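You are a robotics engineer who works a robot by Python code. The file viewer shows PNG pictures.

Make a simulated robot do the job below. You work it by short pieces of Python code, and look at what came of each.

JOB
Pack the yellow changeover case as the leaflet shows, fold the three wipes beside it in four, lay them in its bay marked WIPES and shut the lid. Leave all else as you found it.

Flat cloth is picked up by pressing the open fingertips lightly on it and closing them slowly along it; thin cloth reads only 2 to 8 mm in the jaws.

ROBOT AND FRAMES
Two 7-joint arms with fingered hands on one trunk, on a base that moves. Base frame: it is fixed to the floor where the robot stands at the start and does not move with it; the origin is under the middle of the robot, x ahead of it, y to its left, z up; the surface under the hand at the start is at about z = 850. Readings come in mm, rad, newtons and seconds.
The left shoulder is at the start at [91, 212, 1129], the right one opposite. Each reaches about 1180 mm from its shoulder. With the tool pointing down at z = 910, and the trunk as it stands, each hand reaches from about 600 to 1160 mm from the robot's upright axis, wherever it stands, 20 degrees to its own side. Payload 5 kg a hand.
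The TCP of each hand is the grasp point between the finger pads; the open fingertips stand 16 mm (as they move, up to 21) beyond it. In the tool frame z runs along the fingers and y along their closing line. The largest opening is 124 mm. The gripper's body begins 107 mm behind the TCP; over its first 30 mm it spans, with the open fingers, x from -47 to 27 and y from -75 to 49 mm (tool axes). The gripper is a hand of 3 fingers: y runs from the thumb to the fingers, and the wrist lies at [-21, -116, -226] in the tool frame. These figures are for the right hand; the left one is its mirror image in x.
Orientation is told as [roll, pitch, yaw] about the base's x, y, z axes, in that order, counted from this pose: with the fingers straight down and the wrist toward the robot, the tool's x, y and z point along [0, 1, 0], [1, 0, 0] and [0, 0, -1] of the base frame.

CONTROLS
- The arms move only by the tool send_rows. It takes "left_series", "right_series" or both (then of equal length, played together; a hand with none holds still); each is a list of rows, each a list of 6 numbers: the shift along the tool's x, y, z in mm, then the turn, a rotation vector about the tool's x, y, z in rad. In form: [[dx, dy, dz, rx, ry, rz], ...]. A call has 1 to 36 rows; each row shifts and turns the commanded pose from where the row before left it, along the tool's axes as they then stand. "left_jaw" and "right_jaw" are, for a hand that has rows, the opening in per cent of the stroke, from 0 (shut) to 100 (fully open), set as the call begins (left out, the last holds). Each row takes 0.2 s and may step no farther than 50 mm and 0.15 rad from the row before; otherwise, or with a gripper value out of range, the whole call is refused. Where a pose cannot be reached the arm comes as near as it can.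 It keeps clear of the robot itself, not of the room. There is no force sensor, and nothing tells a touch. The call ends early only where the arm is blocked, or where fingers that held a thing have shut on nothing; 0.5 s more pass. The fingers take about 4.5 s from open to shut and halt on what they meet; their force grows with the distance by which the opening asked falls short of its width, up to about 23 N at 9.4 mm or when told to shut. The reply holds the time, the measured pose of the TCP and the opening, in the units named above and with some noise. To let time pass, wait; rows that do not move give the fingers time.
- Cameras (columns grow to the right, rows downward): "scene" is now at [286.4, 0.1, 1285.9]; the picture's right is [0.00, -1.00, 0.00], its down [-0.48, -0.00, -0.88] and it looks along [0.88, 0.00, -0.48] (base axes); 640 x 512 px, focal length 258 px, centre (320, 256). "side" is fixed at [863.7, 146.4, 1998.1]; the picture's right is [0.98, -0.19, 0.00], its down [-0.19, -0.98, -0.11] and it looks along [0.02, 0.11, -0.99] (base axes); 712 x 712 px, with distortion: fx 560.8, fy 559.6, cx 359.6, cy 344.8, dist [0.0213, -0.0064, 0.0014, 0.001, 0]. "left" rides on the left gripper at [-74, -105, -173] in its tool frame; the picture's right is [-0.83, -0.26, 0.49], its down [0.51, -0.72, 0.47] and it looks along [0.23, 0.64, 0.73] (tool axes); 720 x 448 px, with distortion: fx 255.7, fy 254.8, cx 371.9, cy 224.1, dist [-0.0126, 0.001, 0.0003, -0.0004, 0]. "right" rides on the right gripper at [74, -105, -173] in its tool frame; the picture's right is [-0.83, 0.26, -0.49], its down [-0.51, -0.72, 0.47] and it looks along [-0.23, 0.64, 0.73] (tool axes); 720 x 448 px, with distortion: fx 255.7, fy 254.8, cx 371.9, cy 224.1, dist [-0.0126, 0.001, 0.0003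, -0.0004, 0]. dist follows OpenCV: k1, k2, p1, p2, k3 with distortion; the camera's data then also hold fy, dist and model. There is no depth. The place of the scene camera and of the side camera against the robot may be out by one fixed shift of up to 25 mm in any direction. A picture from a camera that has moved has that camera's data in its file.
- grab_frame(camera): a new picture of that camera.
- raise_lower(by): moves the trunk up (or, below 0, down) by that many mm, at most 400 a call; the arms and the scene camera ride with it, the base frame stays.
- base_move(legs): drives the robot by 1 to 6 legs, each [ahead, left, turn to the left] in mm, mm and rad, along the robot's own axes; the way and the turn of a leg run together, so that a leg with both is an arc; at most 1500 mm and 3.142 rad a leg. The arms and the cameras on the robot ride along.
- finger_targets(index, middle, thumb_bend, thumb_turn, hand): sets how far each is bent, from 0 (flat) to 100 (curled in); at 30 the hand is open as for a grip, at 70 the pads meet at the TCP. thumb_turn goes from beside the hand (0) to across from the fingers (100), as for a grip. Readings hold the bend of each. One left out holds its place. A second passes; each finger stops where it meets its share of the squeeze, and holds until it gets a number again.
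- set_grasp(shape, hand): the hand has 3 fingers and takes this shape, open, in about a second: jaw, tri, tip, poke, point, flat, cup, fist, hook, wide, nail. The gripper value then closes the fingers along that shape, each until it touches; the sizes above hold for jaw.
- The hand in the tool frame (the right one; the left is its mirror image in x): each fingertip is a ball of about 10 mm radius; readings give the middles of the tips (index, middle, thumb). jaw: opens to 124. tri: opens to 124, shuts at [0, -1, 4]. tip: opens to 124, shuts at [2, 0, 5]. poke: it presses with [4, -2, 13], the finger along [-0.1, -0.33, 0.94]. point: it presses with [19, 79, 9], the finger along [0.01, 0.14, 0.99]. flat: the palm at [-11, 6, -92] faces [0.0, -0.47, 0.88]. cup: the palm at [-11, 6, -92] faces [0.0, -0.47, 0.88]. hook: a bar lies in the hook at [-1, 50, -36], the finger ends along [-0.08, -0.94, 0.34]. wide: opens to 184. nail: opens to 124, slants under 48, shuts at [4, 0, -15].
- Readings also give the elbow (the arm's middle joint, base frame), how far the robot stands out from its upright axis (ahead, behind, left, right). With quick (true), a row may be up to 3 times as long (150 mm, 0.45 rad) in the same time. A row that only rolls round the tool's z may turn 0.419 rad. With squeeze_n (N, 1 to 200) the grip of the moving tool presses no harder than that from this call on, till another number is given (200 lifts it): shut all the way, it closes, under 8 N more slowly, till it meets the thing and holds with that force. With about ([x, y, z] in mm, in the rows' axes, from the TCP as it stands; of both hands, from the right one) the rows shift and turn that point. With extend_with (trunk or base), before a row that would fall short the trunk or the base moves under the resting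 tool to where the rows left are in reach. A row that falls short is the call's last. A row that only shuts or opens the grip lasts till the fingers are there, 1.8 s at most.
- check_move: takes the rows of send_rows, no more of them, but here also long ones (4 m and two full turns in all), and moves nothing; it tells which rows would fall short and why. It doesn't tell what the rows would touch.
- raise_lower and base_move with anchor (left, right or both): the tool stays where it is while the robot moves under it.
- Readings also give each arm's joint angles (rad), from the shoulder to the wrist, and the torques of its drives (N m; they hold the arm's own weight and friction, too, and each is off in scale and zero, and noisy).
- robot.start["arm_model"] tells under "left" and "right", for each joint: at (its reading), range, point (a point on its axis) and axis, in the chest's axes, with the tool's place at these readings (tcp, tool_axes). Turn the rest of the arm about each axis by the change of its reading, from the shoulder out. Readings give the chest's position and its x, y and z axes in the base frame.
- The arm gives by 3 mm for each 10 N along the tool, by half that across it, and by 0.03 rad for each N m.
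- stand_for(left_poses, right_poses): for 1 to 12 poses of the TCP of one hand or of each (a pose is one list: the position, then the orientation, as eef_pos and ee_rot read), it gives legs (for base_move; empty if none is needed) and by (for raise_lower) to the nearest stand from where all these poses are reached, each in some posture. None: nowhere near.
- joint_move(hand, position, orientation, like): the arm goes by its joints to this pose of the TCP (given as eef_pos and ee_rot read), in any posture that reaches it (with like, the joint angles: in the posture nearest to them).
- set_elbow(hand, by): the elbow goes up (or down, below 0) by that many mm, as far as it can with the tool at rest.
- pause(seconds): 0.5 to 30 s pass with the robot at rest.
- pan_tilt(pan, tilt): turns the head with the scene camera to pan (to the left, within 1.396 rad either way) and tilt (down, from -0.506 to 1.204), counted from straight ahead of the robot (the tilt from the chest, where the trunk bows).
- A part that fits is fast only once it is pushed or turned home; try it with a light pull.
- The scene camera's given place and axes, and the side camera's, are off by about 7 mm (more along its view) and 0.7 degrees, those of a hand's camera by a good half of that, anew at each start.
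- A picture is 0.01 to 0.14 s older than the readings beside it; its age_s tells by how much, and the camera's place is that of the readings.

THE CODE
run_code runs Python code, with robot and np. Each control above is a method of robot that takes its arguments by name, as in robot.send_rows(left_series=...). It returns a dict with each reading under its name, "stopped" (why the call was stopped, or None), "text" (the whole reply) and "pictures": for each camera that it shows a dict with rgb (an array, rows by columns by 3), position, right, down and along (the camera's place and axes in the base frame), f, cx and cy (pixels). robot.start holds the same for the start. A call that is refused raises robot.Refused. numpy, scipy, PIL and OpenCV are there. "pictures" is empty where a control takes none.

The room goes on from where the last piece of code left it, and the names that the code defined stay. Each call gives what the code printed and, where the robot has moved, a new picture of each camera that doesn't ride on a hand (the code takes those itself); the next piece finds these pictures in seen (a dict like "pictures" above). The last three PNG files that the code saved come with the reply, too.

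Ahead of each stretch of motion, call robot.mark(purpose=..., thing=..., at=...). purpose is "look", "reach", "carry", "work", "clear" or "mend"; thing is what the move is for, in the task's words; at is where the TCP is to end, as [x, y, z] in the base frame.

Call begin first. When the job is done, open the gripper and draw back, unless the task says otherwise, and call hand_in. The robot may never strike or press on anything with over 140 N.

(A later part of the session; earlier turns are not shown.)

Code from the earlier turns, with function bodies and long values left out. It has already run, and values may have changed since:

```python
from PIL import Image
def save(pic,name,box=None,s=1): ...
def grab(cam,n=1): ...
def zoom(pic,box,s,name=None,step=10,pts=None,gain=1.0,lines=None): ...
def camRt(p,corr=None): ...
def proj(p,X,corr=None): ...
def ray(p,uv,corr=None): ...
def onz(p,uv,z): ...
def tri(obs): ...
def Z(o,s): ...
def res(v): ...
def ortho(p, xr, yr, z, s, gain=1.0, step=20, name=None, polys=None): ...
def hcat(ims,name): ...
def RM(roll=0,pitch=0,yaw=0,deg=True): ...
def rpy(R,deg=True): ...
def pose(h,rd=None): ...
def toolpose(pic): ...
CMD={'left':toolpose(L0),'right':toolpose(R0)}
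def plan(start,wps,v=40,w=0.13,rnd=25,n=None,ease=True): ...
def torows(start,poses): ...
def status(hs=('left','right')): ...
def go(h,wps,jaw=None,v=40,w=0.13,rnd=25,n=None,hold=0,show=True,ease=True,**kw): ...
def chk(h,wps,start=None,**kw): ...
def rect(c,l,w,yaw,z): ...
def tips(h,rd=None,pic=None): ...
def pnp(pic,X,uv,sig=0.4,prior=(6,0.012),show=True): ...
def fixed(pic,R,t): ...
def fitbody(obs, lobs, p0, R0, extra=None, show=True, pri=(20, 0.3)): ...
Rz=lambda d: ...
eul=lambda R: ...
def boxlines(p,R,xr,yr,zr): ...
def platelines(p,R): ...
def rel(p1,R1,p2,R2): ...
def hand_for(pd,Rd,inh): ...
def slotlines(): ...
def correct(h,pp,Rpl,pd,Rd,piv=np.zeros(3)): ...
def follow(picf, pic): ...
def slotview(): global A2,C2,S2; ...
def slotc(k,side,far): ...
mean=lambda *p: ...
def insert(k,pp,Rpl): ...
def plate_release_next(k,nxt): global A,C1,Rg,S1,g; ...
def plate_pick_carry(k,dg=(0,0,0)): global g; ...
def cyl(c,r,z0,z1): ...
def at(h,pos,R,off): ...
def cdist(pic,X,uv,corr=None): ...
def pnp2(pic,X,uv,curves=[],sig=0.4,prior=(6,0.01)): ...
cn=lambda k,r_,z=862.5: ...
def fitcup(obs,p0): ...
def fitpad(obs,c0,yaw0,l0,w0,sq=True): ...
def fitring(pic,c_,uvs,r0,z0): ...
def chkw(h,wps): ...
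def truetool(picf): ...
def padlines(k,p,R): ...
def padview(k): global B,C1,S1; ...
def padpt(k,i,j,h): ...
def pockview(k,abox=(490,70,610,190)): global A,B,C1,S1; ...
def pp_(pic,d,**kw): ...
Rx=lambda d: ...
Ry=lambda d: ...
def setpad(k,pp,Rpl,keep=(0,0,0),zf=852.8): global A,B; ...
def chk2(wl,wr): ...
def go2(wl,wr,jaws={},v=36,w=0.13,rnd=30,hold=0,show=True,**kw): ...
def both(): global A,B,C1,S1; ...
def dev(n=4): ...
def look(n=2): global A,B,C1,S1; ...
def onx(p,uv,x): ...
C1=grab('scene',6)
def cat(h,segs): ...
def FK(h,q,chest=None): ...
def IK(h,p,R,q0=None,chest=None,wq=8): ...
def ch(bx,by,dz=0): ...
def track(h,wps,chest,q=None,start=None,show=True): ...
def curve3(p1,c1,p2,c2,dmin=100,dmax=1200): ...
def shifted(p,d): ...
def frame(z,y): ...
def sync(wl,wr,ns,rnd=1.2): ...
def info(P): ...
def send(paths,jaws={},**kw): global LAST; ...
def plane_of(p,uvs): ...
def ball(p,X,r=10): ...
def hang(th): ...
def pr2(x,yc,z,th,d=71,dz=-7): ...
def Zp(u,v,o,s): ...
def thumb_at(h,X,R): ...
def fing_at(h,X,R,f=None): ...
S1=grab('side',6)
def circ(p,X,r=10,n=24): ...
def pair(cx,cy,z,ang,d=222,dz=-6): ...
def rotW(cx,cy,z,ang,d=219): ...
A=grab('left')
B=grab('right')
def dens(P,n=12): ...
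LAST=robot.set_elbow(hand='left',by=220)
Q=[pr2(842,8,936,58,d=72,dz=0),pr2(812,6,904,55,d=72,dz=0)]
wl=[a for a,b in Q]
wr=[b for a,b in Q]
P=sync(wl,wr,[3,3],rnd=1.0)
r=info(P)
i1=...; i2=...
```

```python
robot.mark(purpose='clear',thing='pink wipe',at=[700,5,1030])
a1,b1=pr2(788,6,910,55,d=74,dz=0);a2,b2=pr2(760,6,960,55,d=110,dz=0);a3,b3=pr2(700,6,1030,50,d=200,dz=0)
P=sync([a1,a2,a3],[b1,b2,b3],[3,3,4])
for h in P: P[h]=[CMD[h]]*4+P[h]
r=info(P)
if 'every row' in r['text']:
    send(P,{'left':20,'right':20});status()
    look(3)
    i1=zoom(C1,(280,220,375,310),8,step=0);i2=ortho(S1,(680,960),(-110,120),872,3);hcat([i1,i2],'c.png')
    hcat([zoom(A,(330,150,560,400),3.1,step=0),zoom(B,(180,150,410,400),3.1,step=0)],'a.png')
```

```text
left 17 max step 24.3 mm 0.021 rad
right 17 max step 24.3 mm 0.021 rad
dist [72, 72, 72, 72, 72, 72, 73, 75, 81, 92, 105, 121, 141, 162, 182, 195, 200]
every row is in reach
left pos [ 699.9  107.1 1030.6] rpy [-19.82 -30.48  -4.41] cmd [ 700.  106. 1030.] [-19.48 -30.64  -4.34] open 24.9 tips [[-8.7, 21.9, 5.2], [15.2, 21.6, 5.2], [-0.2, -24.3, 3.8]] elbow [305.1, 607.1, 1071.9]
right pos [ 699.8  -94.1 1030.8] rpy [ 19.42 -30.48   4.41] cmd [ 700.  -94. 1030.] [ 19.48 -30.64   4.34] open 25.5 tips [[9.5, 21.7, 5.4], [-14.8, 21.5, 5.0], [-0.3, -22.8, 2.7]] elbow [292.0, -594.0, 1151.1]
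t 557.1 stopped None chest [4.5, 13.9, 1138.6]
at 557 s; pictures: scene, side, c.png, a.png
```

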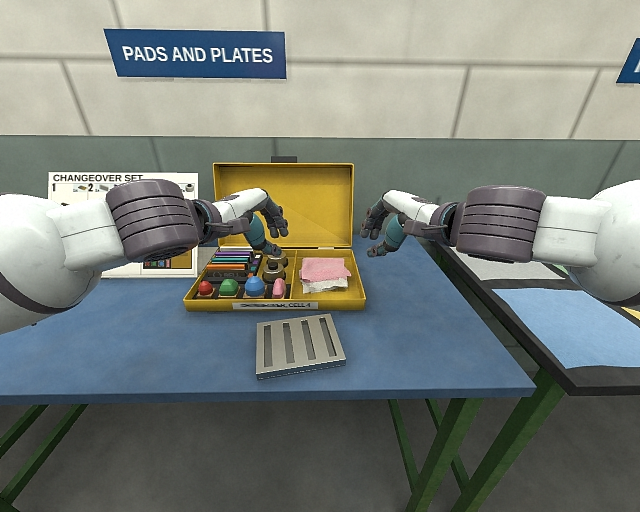

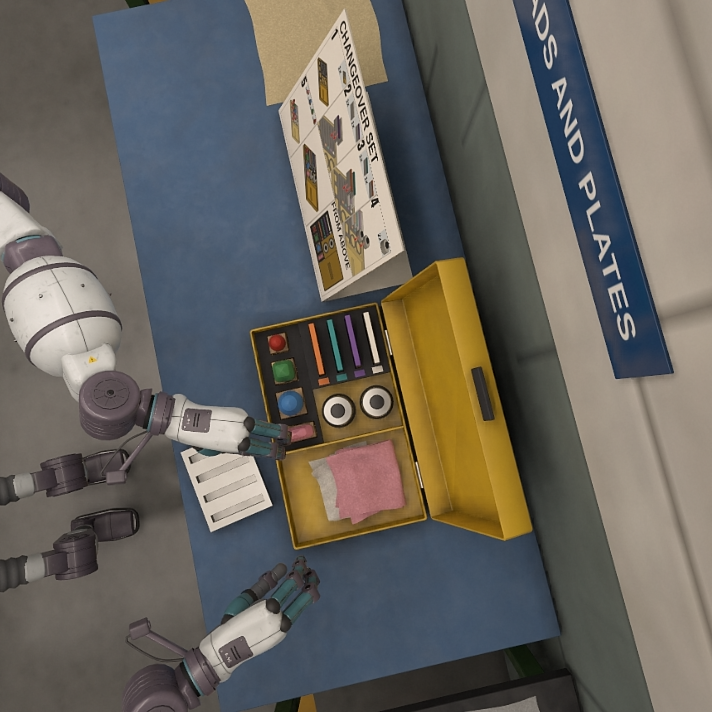

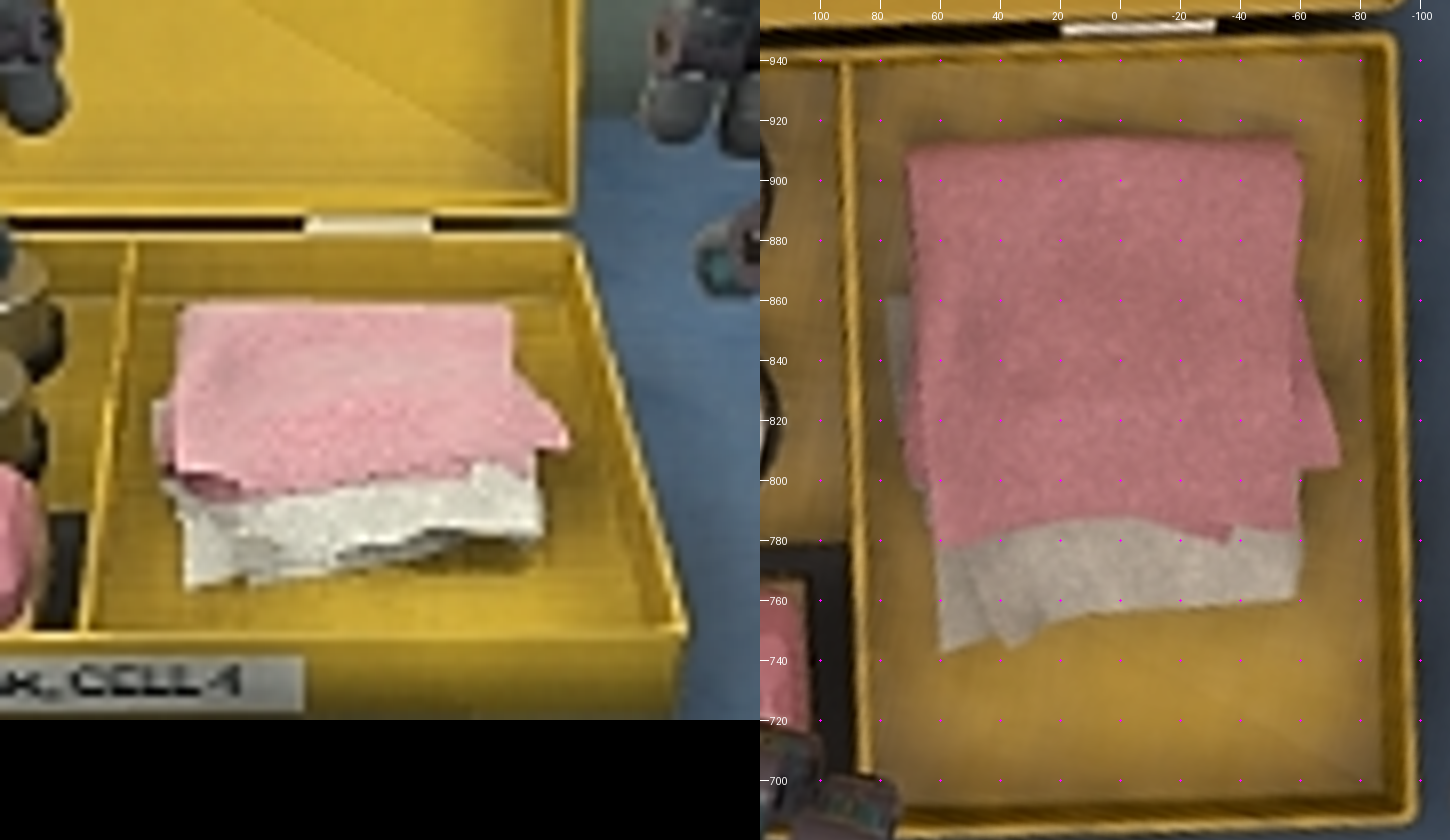

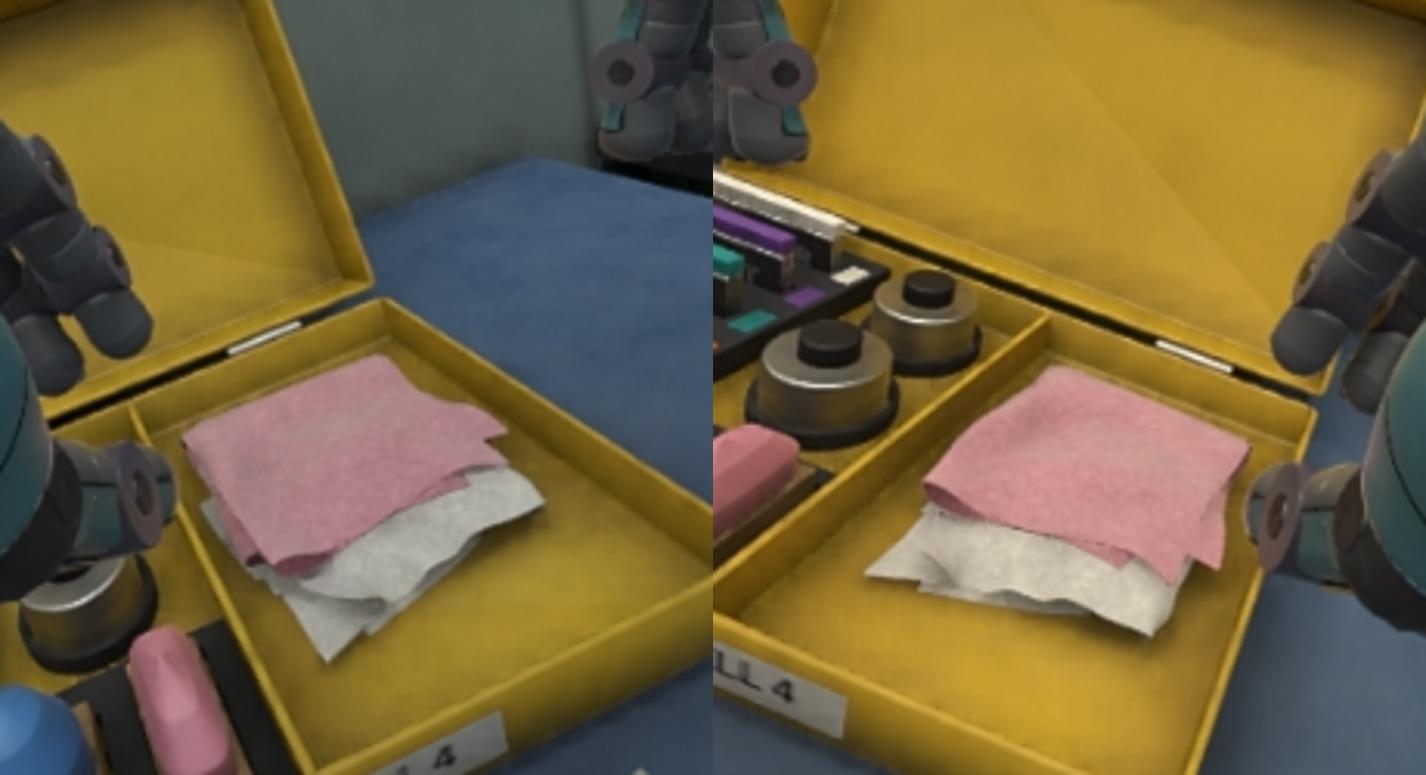

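```python
robot.mark(purpose='reach',thing='beige wipe',at=[830,937,870])
LAST=robot.base_move(legs=[[-172,902,-0.016]])
print(LAST['stopped'],LAST['robot x, y, heading'])
for h in ('left','right'): CMD[h]=toolpose(grab(h,3))
status()
look(3)
i1=ortho(A,(740,1100),(760,1120),846,2.0);i2=ortho(B,(740,1100),(760,1120),850,2.0);hcat([i1,i2],'a.png')
i1=ortho(C1,(420,1100),(740,1140),849,1.5);i2=ortho(S1,(420,1100),(740,1140),848,1.5);hcat([i1,i2],'c.png')
```

```text
None [-247.1, 937.7, -0.003]
left pos [ 522.1 1019.3 1030.2] rpy [-19.82 -30.48  -5.1 ] cmd [ 522.16 1019.35 1029.68] [-19.74 -30.48  -5.19] open 24.9 tips [[-8.7, 21.9, 5.2], [15.2, 21.6, 5.2], [-0.2, -24.3, 3.8]] elbow [132.9, 1525.0, 1072.0]
right pos [ 519.   818.5 1030.6] rpy [ 19.42 -30.54   3.72] cmd [ 519.1   818.68 1030.3 ] [ 19.49 -30.48   3.66] open 25.5 tips [[9.5, 21.7, 5.4], [-14.8, 21.5, 5.0], [-0.3, -22.8, 2.7]] elbow [104.9, 323.9, 1151.1]
t 565.6 stopped None chest [-175.1, 934.8, 1138.8]
at 566 s; pictures: scene, side, a.png, c.png
```

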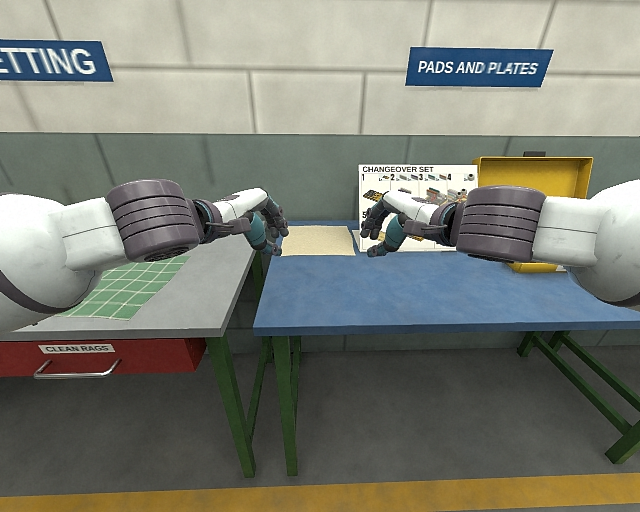

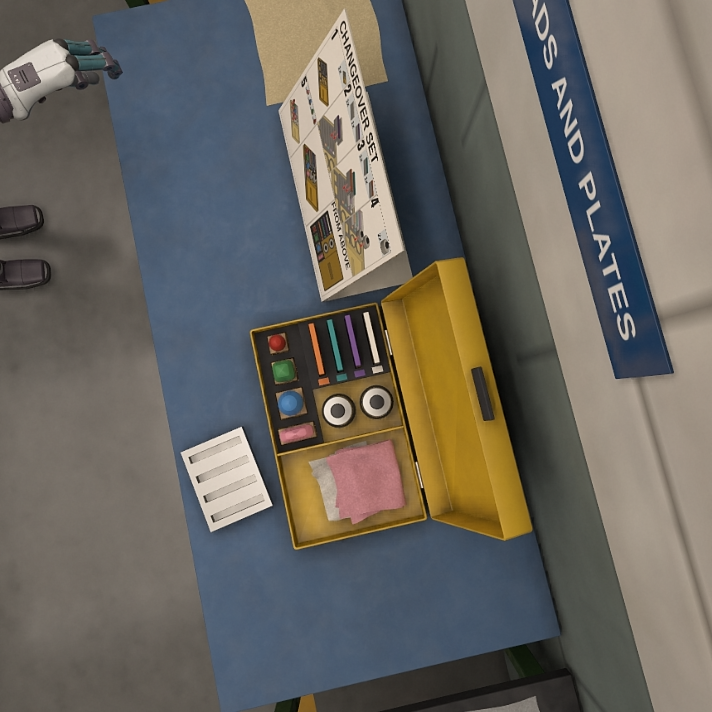

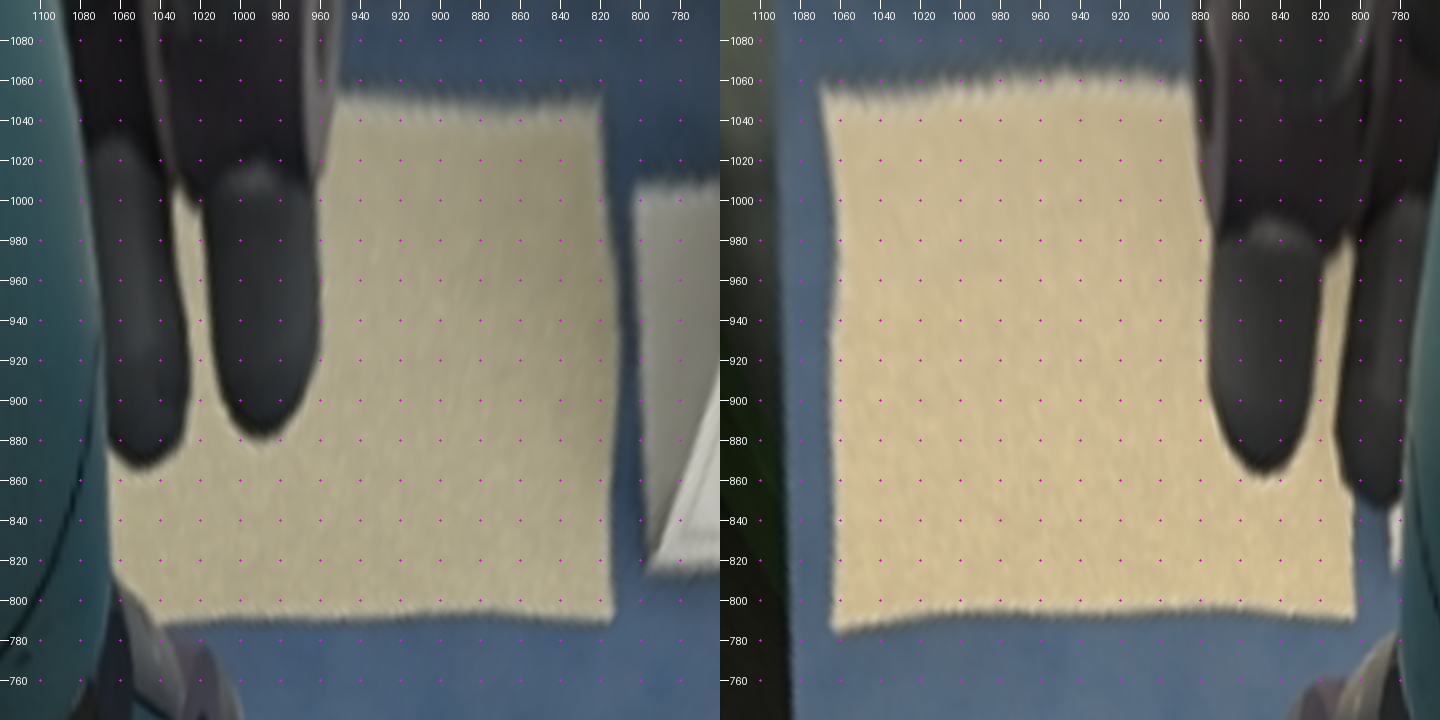

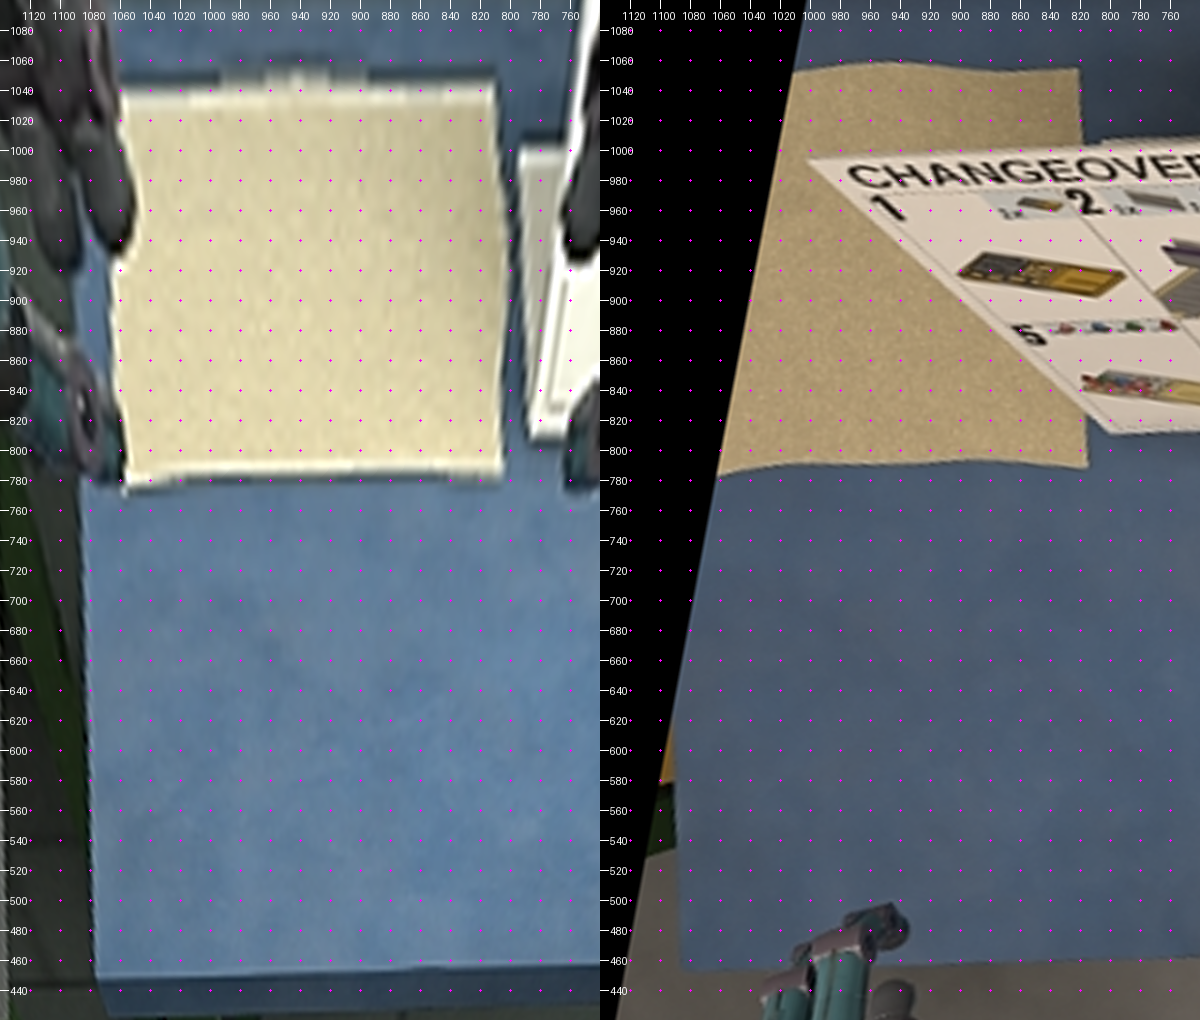

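```python
robot.mark(purpose='reach',thing='beige wipe, to slide it to the table edge',at=[715,935,885])
import inspect
try:
    LAST=robot.set_grasp(shape='flat',hand='both')
except robot.Refused as e:
    print(e)
    LAST=robot.set_grasp(shape='flat',hand='left');LAST=robot.set_grasp(shape='flat',hand='right')
status();print(LAST['left_bend'],LAST['right_bend'])
look(1)
hcat([Image.fromarray(A['rgb']),Image.fromarray(B['rgb'])],'a.png')
```

```text
no such shape or hand
left pos [ 521.9 1019.8 1030.1] rpy [-19.82 -30.48  -5.1 ] cmd [ 522.16 1019.35 1029.68] [-19.74 -30.48  -5.19] open 0.0 tips [[-16.0, 118.7, -29.4], [14.0, 130.9, -24.1], [-51.4, 68.3, -58.2]] elbow [132.9, 1525.0, 1072.0]
right pos [ 519.2  819.2 1031. ] rpy [ 19.48 -30.48   3.67] cmd [ 519.1   818.68 1030.3 ] [ 19.49 -30.48   3.66] open 119.0 tips [[15.7, 113.6, -25.1], [-15.0, 128.2, -21.0], [59.2, 65.0, -58.1]] elbow [105.0, 323.8, 1151.0]
t 567.4 stopped None chest [-174.9, 935.5, 1138.8]
[0.0, 0.0, 70.0, 0.0] [4.0, 2.0, 33.0, 4.0]
at 567 s; pictures: scene, side, a.png
```

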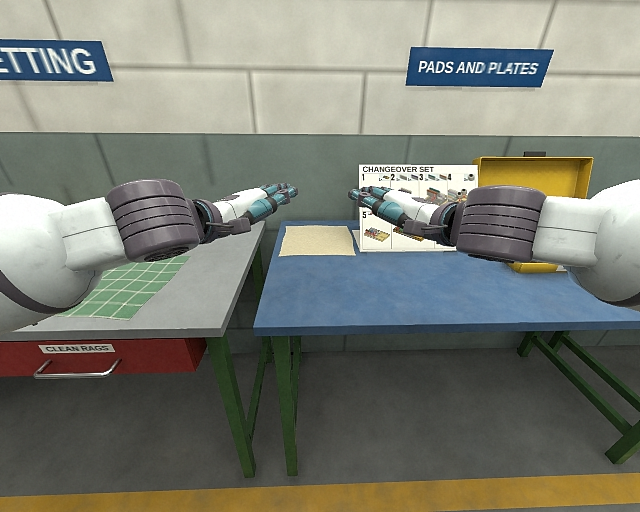

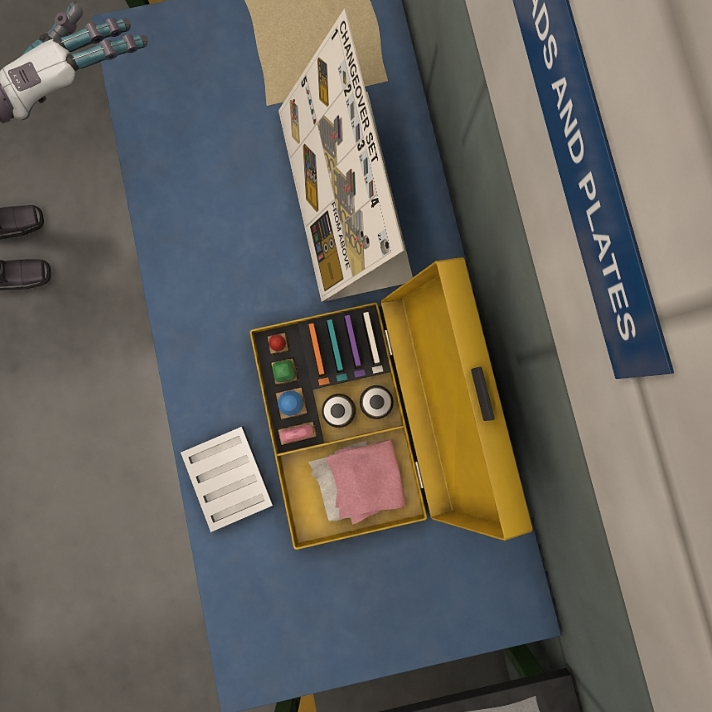

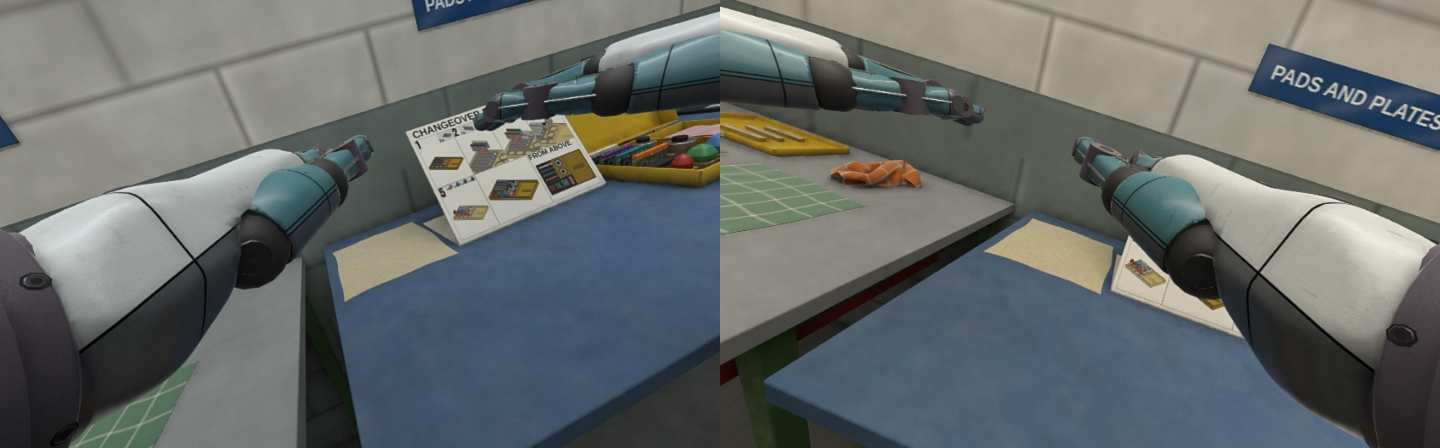

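```python
fL=np.array([[-16,118.7,-29.4],[14,130.9,-24.1]]);fR=fL*[-1,1,1]
RsL=RM(11,6,-20);RsR=RM(-11,6,20)
print(fL@RsL.T, np.array([-51.4,68.3,-58.2])@RsL.T, fR@RsR.T)
XL=np.array([831,1030,852.]);XR=np.array([835,846,856.])
pL=fing_at('left',XL,RsL,fL);pR=fing_at('right',XR,RsR,fR);print(pL,pR)
wl=[(pL+[-10,0,35],RsL),(pL,RsL)];wr=[(pR+[-10,0,35],RsR),(pR,RsR)]
track('left',wl+[(pL-[180,0,0],RsL),(pL-[360,0,0],RsL)],None);track('right',wr+[(pR-[180,0,0],RsR),(pR-[359,0,0],RsR)],None)
P=sync(wl,wr,[9,4]);r=info(P)
r2=robot.check_move(left_series=torows(CMD['left'],[(np.array(p),R) for p,R in wl+[(pL-[180,0,0],RsL),(pL-[360,0,0],RsL)]]),right_series=torows(CMD['right'],[(np.array(p),R) for p,R in wr+[(pR-[180,0,0],RsR),(pR-[359,0,0],RsR)]]));print(r2['text'][:400])
```

```text
[[106.17 -61.33  13.26]
 [128.05 -36.87  12.5 ]] [ 47.42 -82.77  39.92] [[106.17  61.33  13.26]
 [128.05  36.87  12.5 ]]
[ 713.89 1079.1   839.5 ] [717.89 796.9  843.5 ]
left [ 704. 1079.  874.] err 0.0 q [2.11, 0.56, -1.51, 1.32, 1.13, -1.16, 0.42] elbow [ 267. 1370. 1105.] wrist [ 610. 1090. 1111.]
left [ 714. 1079.  839.] err 0.0 q [2.07, 0.54, -1.52, 1.28, 1.11, -1.12, 0.41] elbow [ 270. 1361. 1088.] wrist [ 620. 1090. 1076.]
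left [ 534. 1079.  839.] err 0.0 q [2.05, 0.8, -1.54, 1.88, 0.98, -1.27, 0.74] elbow [ 202. 1463. 1089.] wrist [ 440. 1090. 1076.]
left [ 354. 1079.  839.] err 0.0 q [2.03, 0.96, -1.56, 2.34, 0.89, -1.43, 1.01] elbow [ 145. 1517. 1087.] wrist [ 260. 1090. 1076.]
right [708. 797. 878.] err 0.0 q [2.31, 0.52, -1.85, 1.3, 1.33, -0.99, 0.48] elbow [ 270.  515. 1180.] wrist [ 614.  786. 1115.]
right [718. 797. 843.] err 0.0 q [2.27, 0.5, -1.86, 1.25, 1.31, -0.95, 0.48] elbow [ 276.  525. 1161.] wrist [ 624.  786. 1080.]
right [538. 797. 843.] err 0.0 q [2.34, 0.74, -1.9, 1.86, 1.09, -1.08, 0.86] elbow [ 211.  424. 1182.] wrist [ 444.  786. 1080.]
right [359. 797. 843.] err 0.0 q [2.37, 0.9, -1.92, 2.33, 0.95, -1.26, 1.14] elbow [ 159.  368. 1180.] wrist [ 265.  786. 1080.]
left 16 max step 27.4 mm 0.092 rad
right 16 max step 27.0 mm 0.092 rad
dist [202, 207, 216, 224, 233, 242, 250, 259, 268, 276, 281, 282, 282, 282, 282, 282]
every row is in reach
every row is in reach
left fingertips at the last pose, as now bent (base frame): [[460.0, 1018.0, 854.0], [482.0, 1043.0, 853.0], [402.0, 996.0, 880.0]]
right fingertips at the last pose, as now bent (base frame): [[461.0, 856.0, 853.0], [485.0, 831.0, 854.0], [401.0, 887.0, 882.0]]
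at 567 s; pictures: scene, side
```

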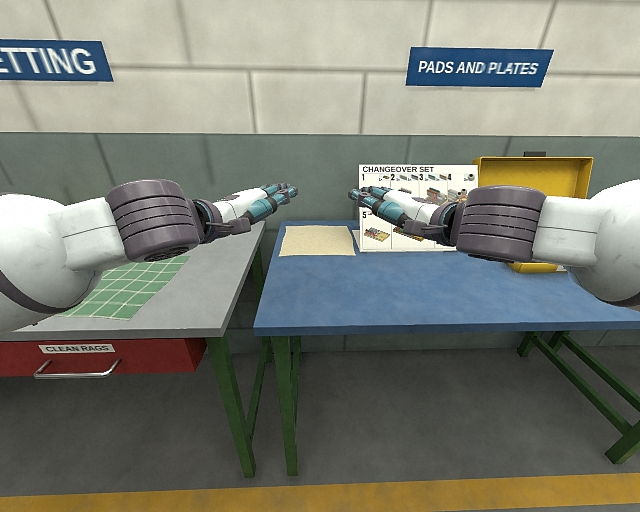

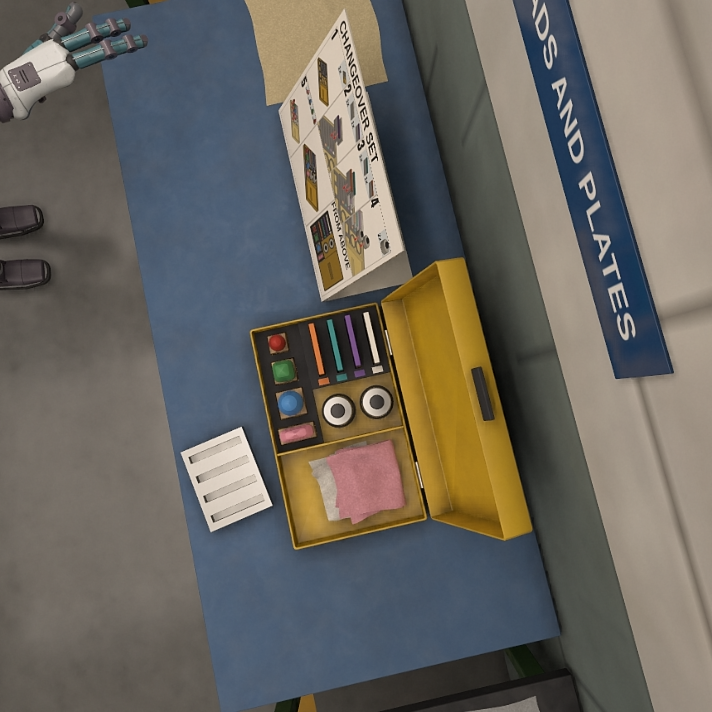

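```python
XL=np.array([835,1030,852.]);XR=np.array([839,848,856.])
pL=fing_at('left',XL,RsL,fL);pR=fing_at('right',XR,RsR,fR)
for q in [(-28,131,-24),(-32,90,-50),(-37,55,-75),(-47,50,-110)]: print(q,(pR+RsR@np.array(q)).round(0))
wl=[(pL+[-10,0,35],RsL),(pL,RsL)];wr=[(pR+[-10,0,35],RsR),(pR,RsR)]
P=sync(wl,wr,[9,4]);r=info(P)
def fdev(n=3):
    o={}
    for h,f in (('left',fL),('right',fR)):
        p,R=toolpose(grab(h,n)); a=np.array(LAST[h+'_fingertips'])[:2]@R.T+p; b=f@CMD[h][1].T+CMD[h][0]; o[h]=(a.round(1).tolist(),(a-b)[:,2].round(1).tolist())
    return o
if 'every row' in r['text']:
    send(P);status();print(fdev())
    look(2)
    hcat([Image.fromarray(A['rgb']),Image.fromarray(B['rgb'])],'a.png')
```

```text
(-28, 131, -24) [855. 823. 859.]
(-32, 90, -50) [819. 811. 889.]
(-37, 55, -75) [789. 800. 918.]
(-47, 50, -110) [789. 796. 955.]
left 16 max step 27.7 mm 0.092 rad
right 16 max step 27.4 mm 0.092 rad
dist [202, 207, 215, 224, 232, 241, 249, 258, 266, 274, 279, 280, 280, 280, 280, 280]
every row is in reach
left pos [ 717.4 1080.   841.5] rpy [ 11.06   5.5  -19.82] cmd [ 717.89 1079.1   839.5 ] [ 11.   6. -20.] open 0.0 tips [[-16.0, 118.7, -29.4], [15.7, 132.1, -24.5], [-50.7, 69.5, -58.4]] elbow [270.9, 1360.0, 1092.0]
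right pos [721.7 799.  844.2] rpy [-11.12   6.02  19.88] cmd [721.89 798.9  843.5 ] [-11.   6.  20.] open 0.0 tips [[15.4, 118.9, -30.1], [-15.3, 131.1, -23.9], [51.4, 68.7, -58.4]] elbow [279.0, 532.1, 1168.2]
t 571.1 stopped None chest [-175.6, 935.4, 1139.5]
{'left': ([[823.6, 1019.4, 855.6], [847.1, 1045.0, 855.6]], [2.9, 3.6]), 'right': ([[828.8, 860.4, 858.4], [850.8, 835.1, 856.9]], [1.6, 0.9])}
at 571 s; pictures: scene, side, a.png
```

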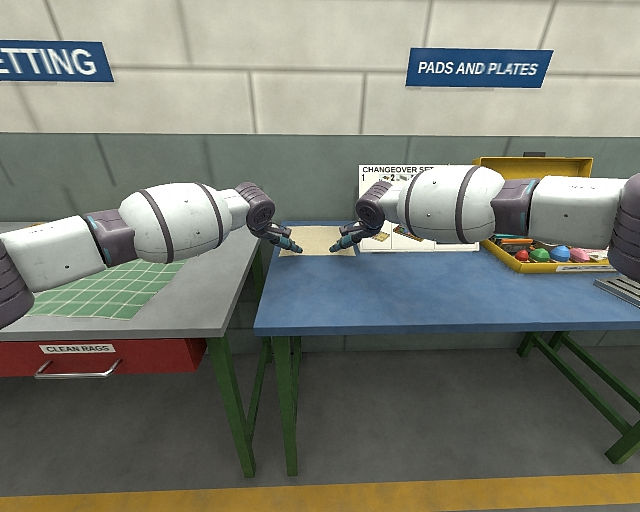

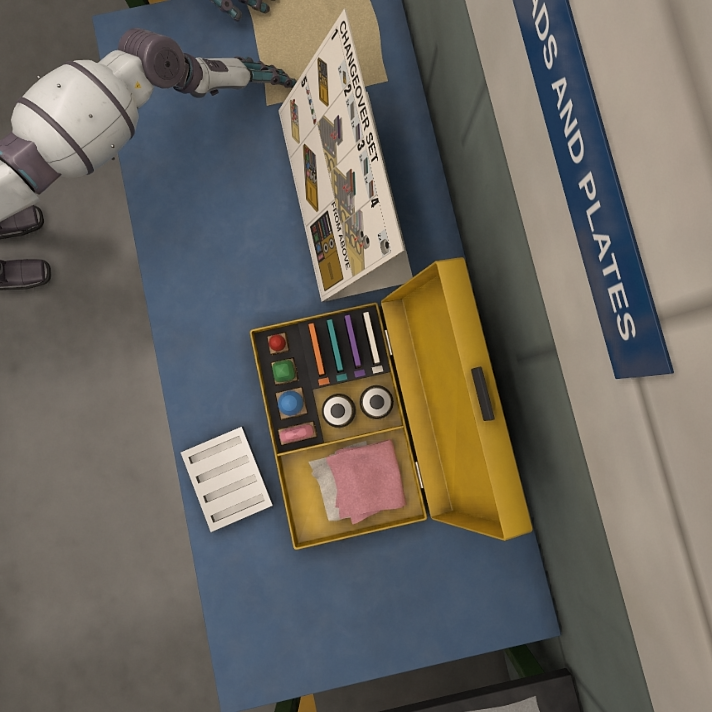

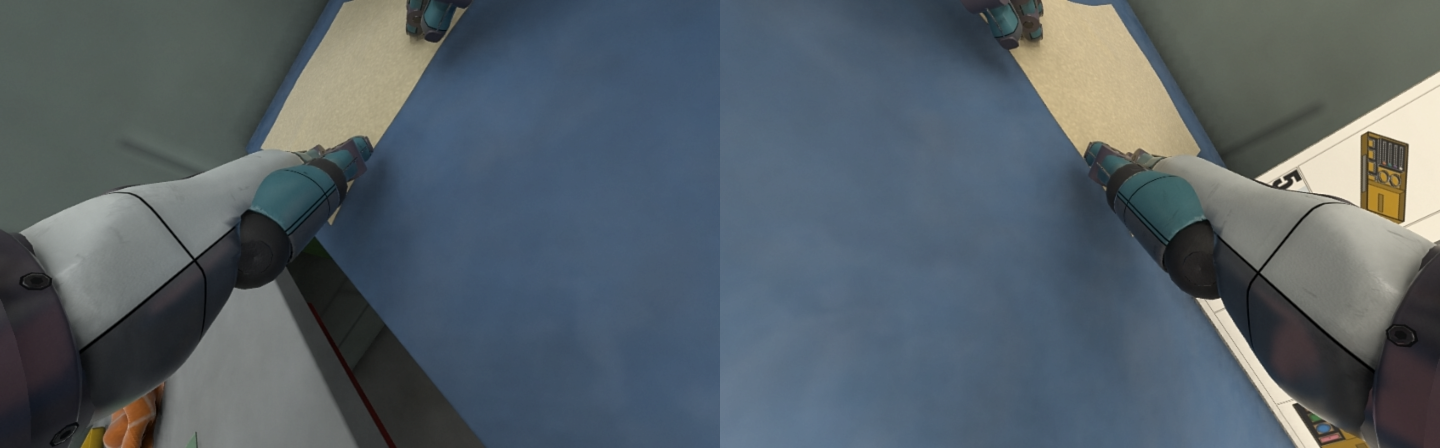

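```python
robot.mark(purpose='work',thing='beige wipe, slide to the table edge',at=[360,939,841])
pR=pR+[0,0,-2.3]
send({'left':[(pL,RsL)]+sync([(pL-[180,0,0],RsL)],None,[10])['left'],'right':[(pR,RsR)]+[(np.array([p[0],p[1],pR[2]]),R) for p,R in sync(None,[(pR-[180,0,0],RsR)],[10])['right']]})
status();print(fdev())
look(2);S2=shifted(S1,[0,-11,0])
i1=ortho(C1,(420,1000),(740,1140),849,1.6);i2=ortho(S2,(420,1000),(740,1140),848,1.6);hcat([i1,i2],'c.png')
i1=ortho(A,(560,900),(760,1120),846,2.0);i2=ortho(B,(560,900),(760,1120),848,2.0);hcat([i1,i2],'a.png')
```

```text
left pos [ 537.8 1079.   841.8] rpy [ 11.12   5.39 -19.71] cmd [ 537.89 1079.1   839.5 ] [ 11.   6. -20.] open 0.0 tips [[-16.0, 118.7, -29.4], [15.3, 131.6, -23.6], [-50.7, 69.5, -58.4]] elbow [203.0, 1461.9, 1098.0]
right pos [542.8 799.5 842.9] rpy [-11.29   5.5   19.82] cmd [541.89 798.9  841.2 ] [-11.   6.  20.] open 0.0 tips [[15.4, 118.9, -30.1], [-15.3, 131.1, -23.9], [51.4, 68.7, -58.4]] elbow [215.1, 431.8, 1198.0]
t 574.4 stopped None chest [-175.1, 935.3, 1138.0]
{'left': ([[643.9, 1018.9, 856.0], [666.8, 1044.5, 855.1]], [3.3, 3.1]), 'right': ([[649.6, 860.5, 858.0], [671.6, 835.1, 856.8]], [3.6, 3.1])}
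at 574 s; pictures: scene, side, c.png, a.png
```

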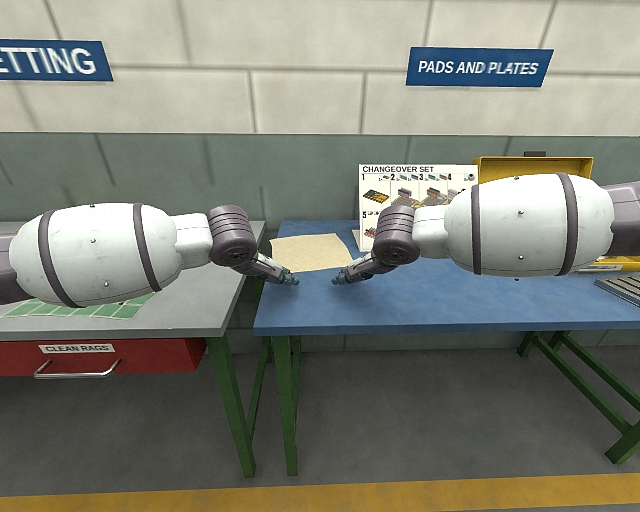

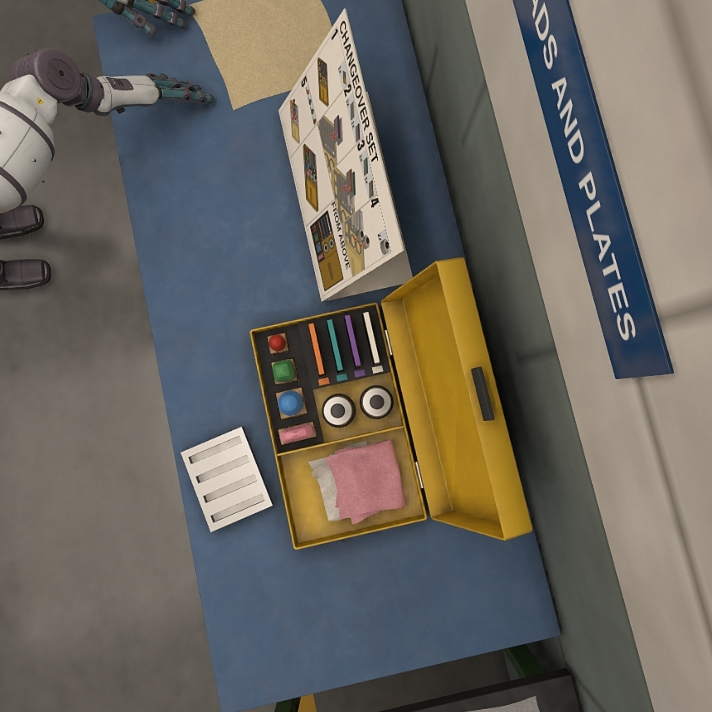

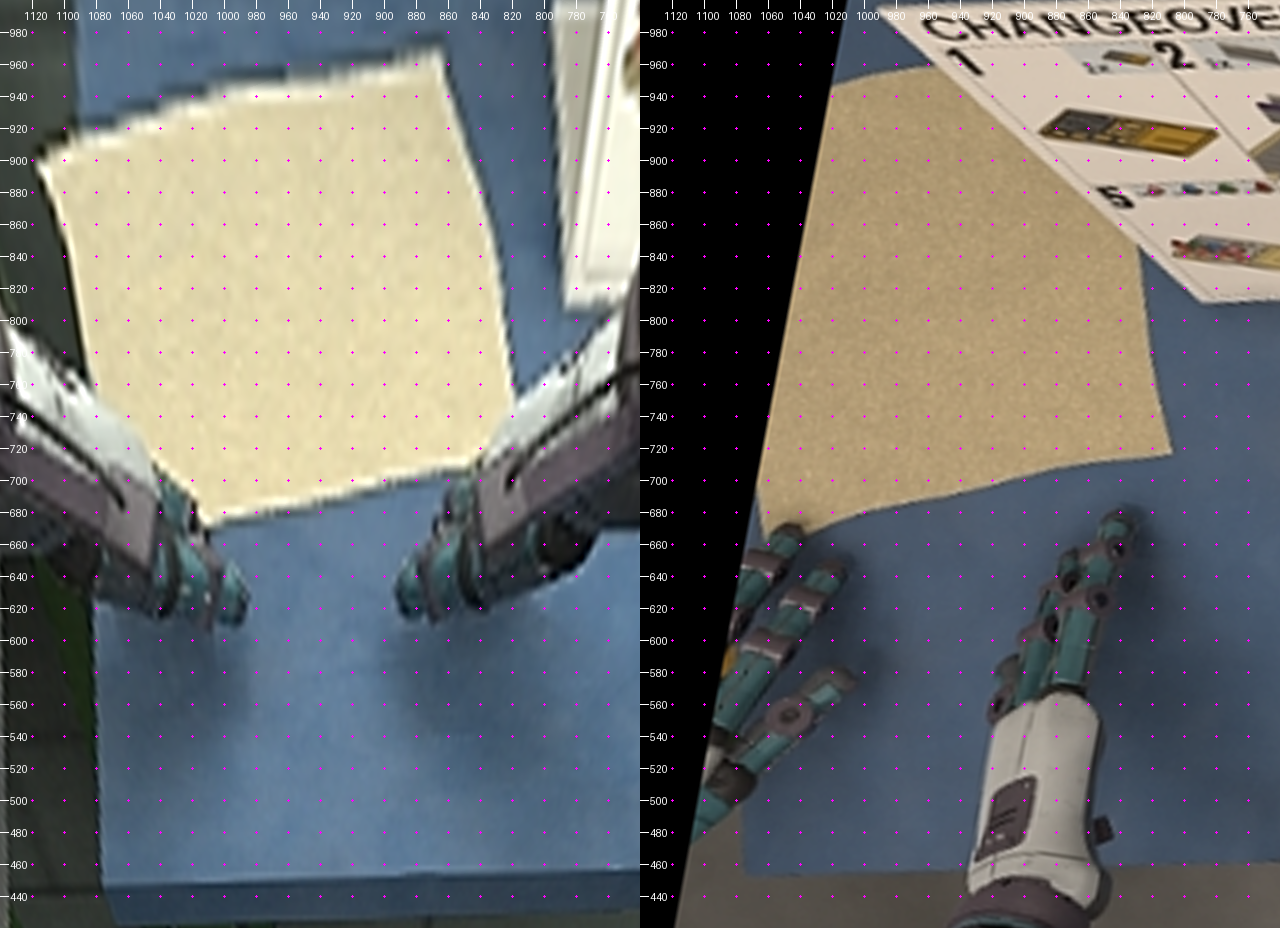

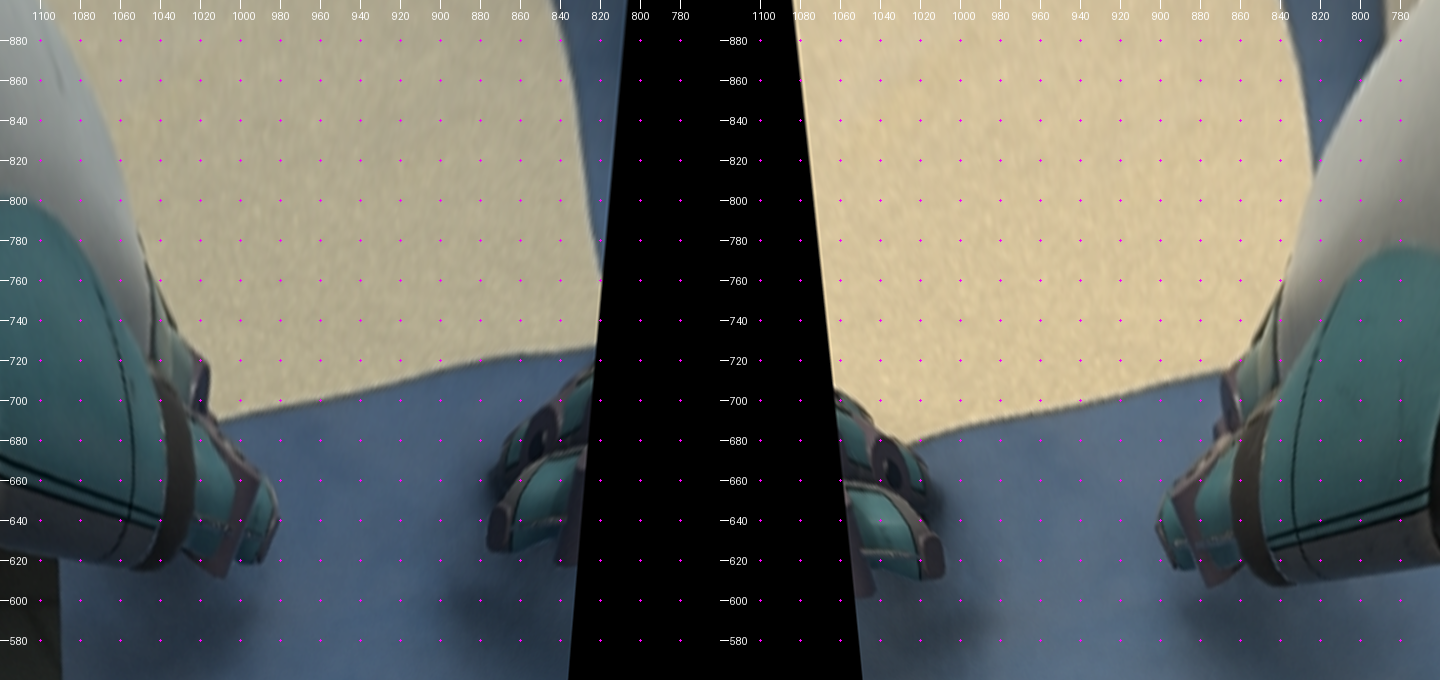

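```python
robot.mark(purpose='mend',thing='beige wipe, pads onto it again',at=[633,952,841])
X0L=np.array([732,1039,852.]);X0R=np.array([768,863,853.7]);X1L=np.array([489,1012,852.]);X1R=np.array([493,830,853.7])
def SL(t): return fing_at('left',X0L+(X1L-X0L)*t,RsL,fL)
def SR(t): return fing_at('right',X0R+(X1R-X0R)*t,RsR,fR)
cl,cr=CMD['left'][0],CMD['right'][0]
wl=[(cl+[0,0,24],RsL),(SL(0)+[0,0,24],RsL),(SL(0),RsL)];wr=[(cr+[0,0,24],RsR),(SR(0)+[0,0,24],RsR),(SR(0),RsR)]
P=sync(wl,wr,[2,4,3],rnd=0.9);r=info(P)
if 'every row' in r['text']:
    send(P);print(fdev())
    S1=grab('side',2);S2=shifted(S1,[0,-11,0]);i0=ortho(S2,(560,1000),(740,1140),848,1.7)
    robot.mark(purpose='work',thing='beige wipe, slide to the table edge',at=((SL(1)+SR(1))/2).tolist())
    ts=np.linspace(0,0.22,16)[1:]
    send({'left':[(SL(t),RsL) for t in ts],'right':[(SR(t),RsR) for t in ts]});print(fdev())
    look(2);S2=shifted(S1,[0,-11,0])
    hcat([i0,ortho(S2,(560,1000),(740,1140),848,1.7)],'c.png')
    i1=ortho(A,(560,900),(760,1120),845,2.0);i2=ortho(B,(560,900),(760,1120),848,2.0);hcat([i1,i2],'a.png')
```

```text
left 11 max step 19.3 mm 0.000 rad
right 11 max step 27.3 mm 0.000 rad
dist [280, 280, 279, 278, 277, 277, 276, 276, 276, 276, 276]
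every row is in reach
{'left': ([[720.6, 1027.7, 856.1], [744.2, 1052.1, 856.2]], [3.3, 4.2]), 'right': ([[757.4, 875.3, 858.0], [780.2, 851.1, 857.6]], [3.6, 3.9])}
{'left': ([[667.4, 1021.9, 857.1], [689.9, 1047.3, 855.8]], [4.4, 3.8]), 'right': ([[698.1, 869.4, 858.4], [719.3, 842.7, 857.6]], [3.9, 3.9])}
at 581 s; pictures: scene, side, c.png, a.png
```

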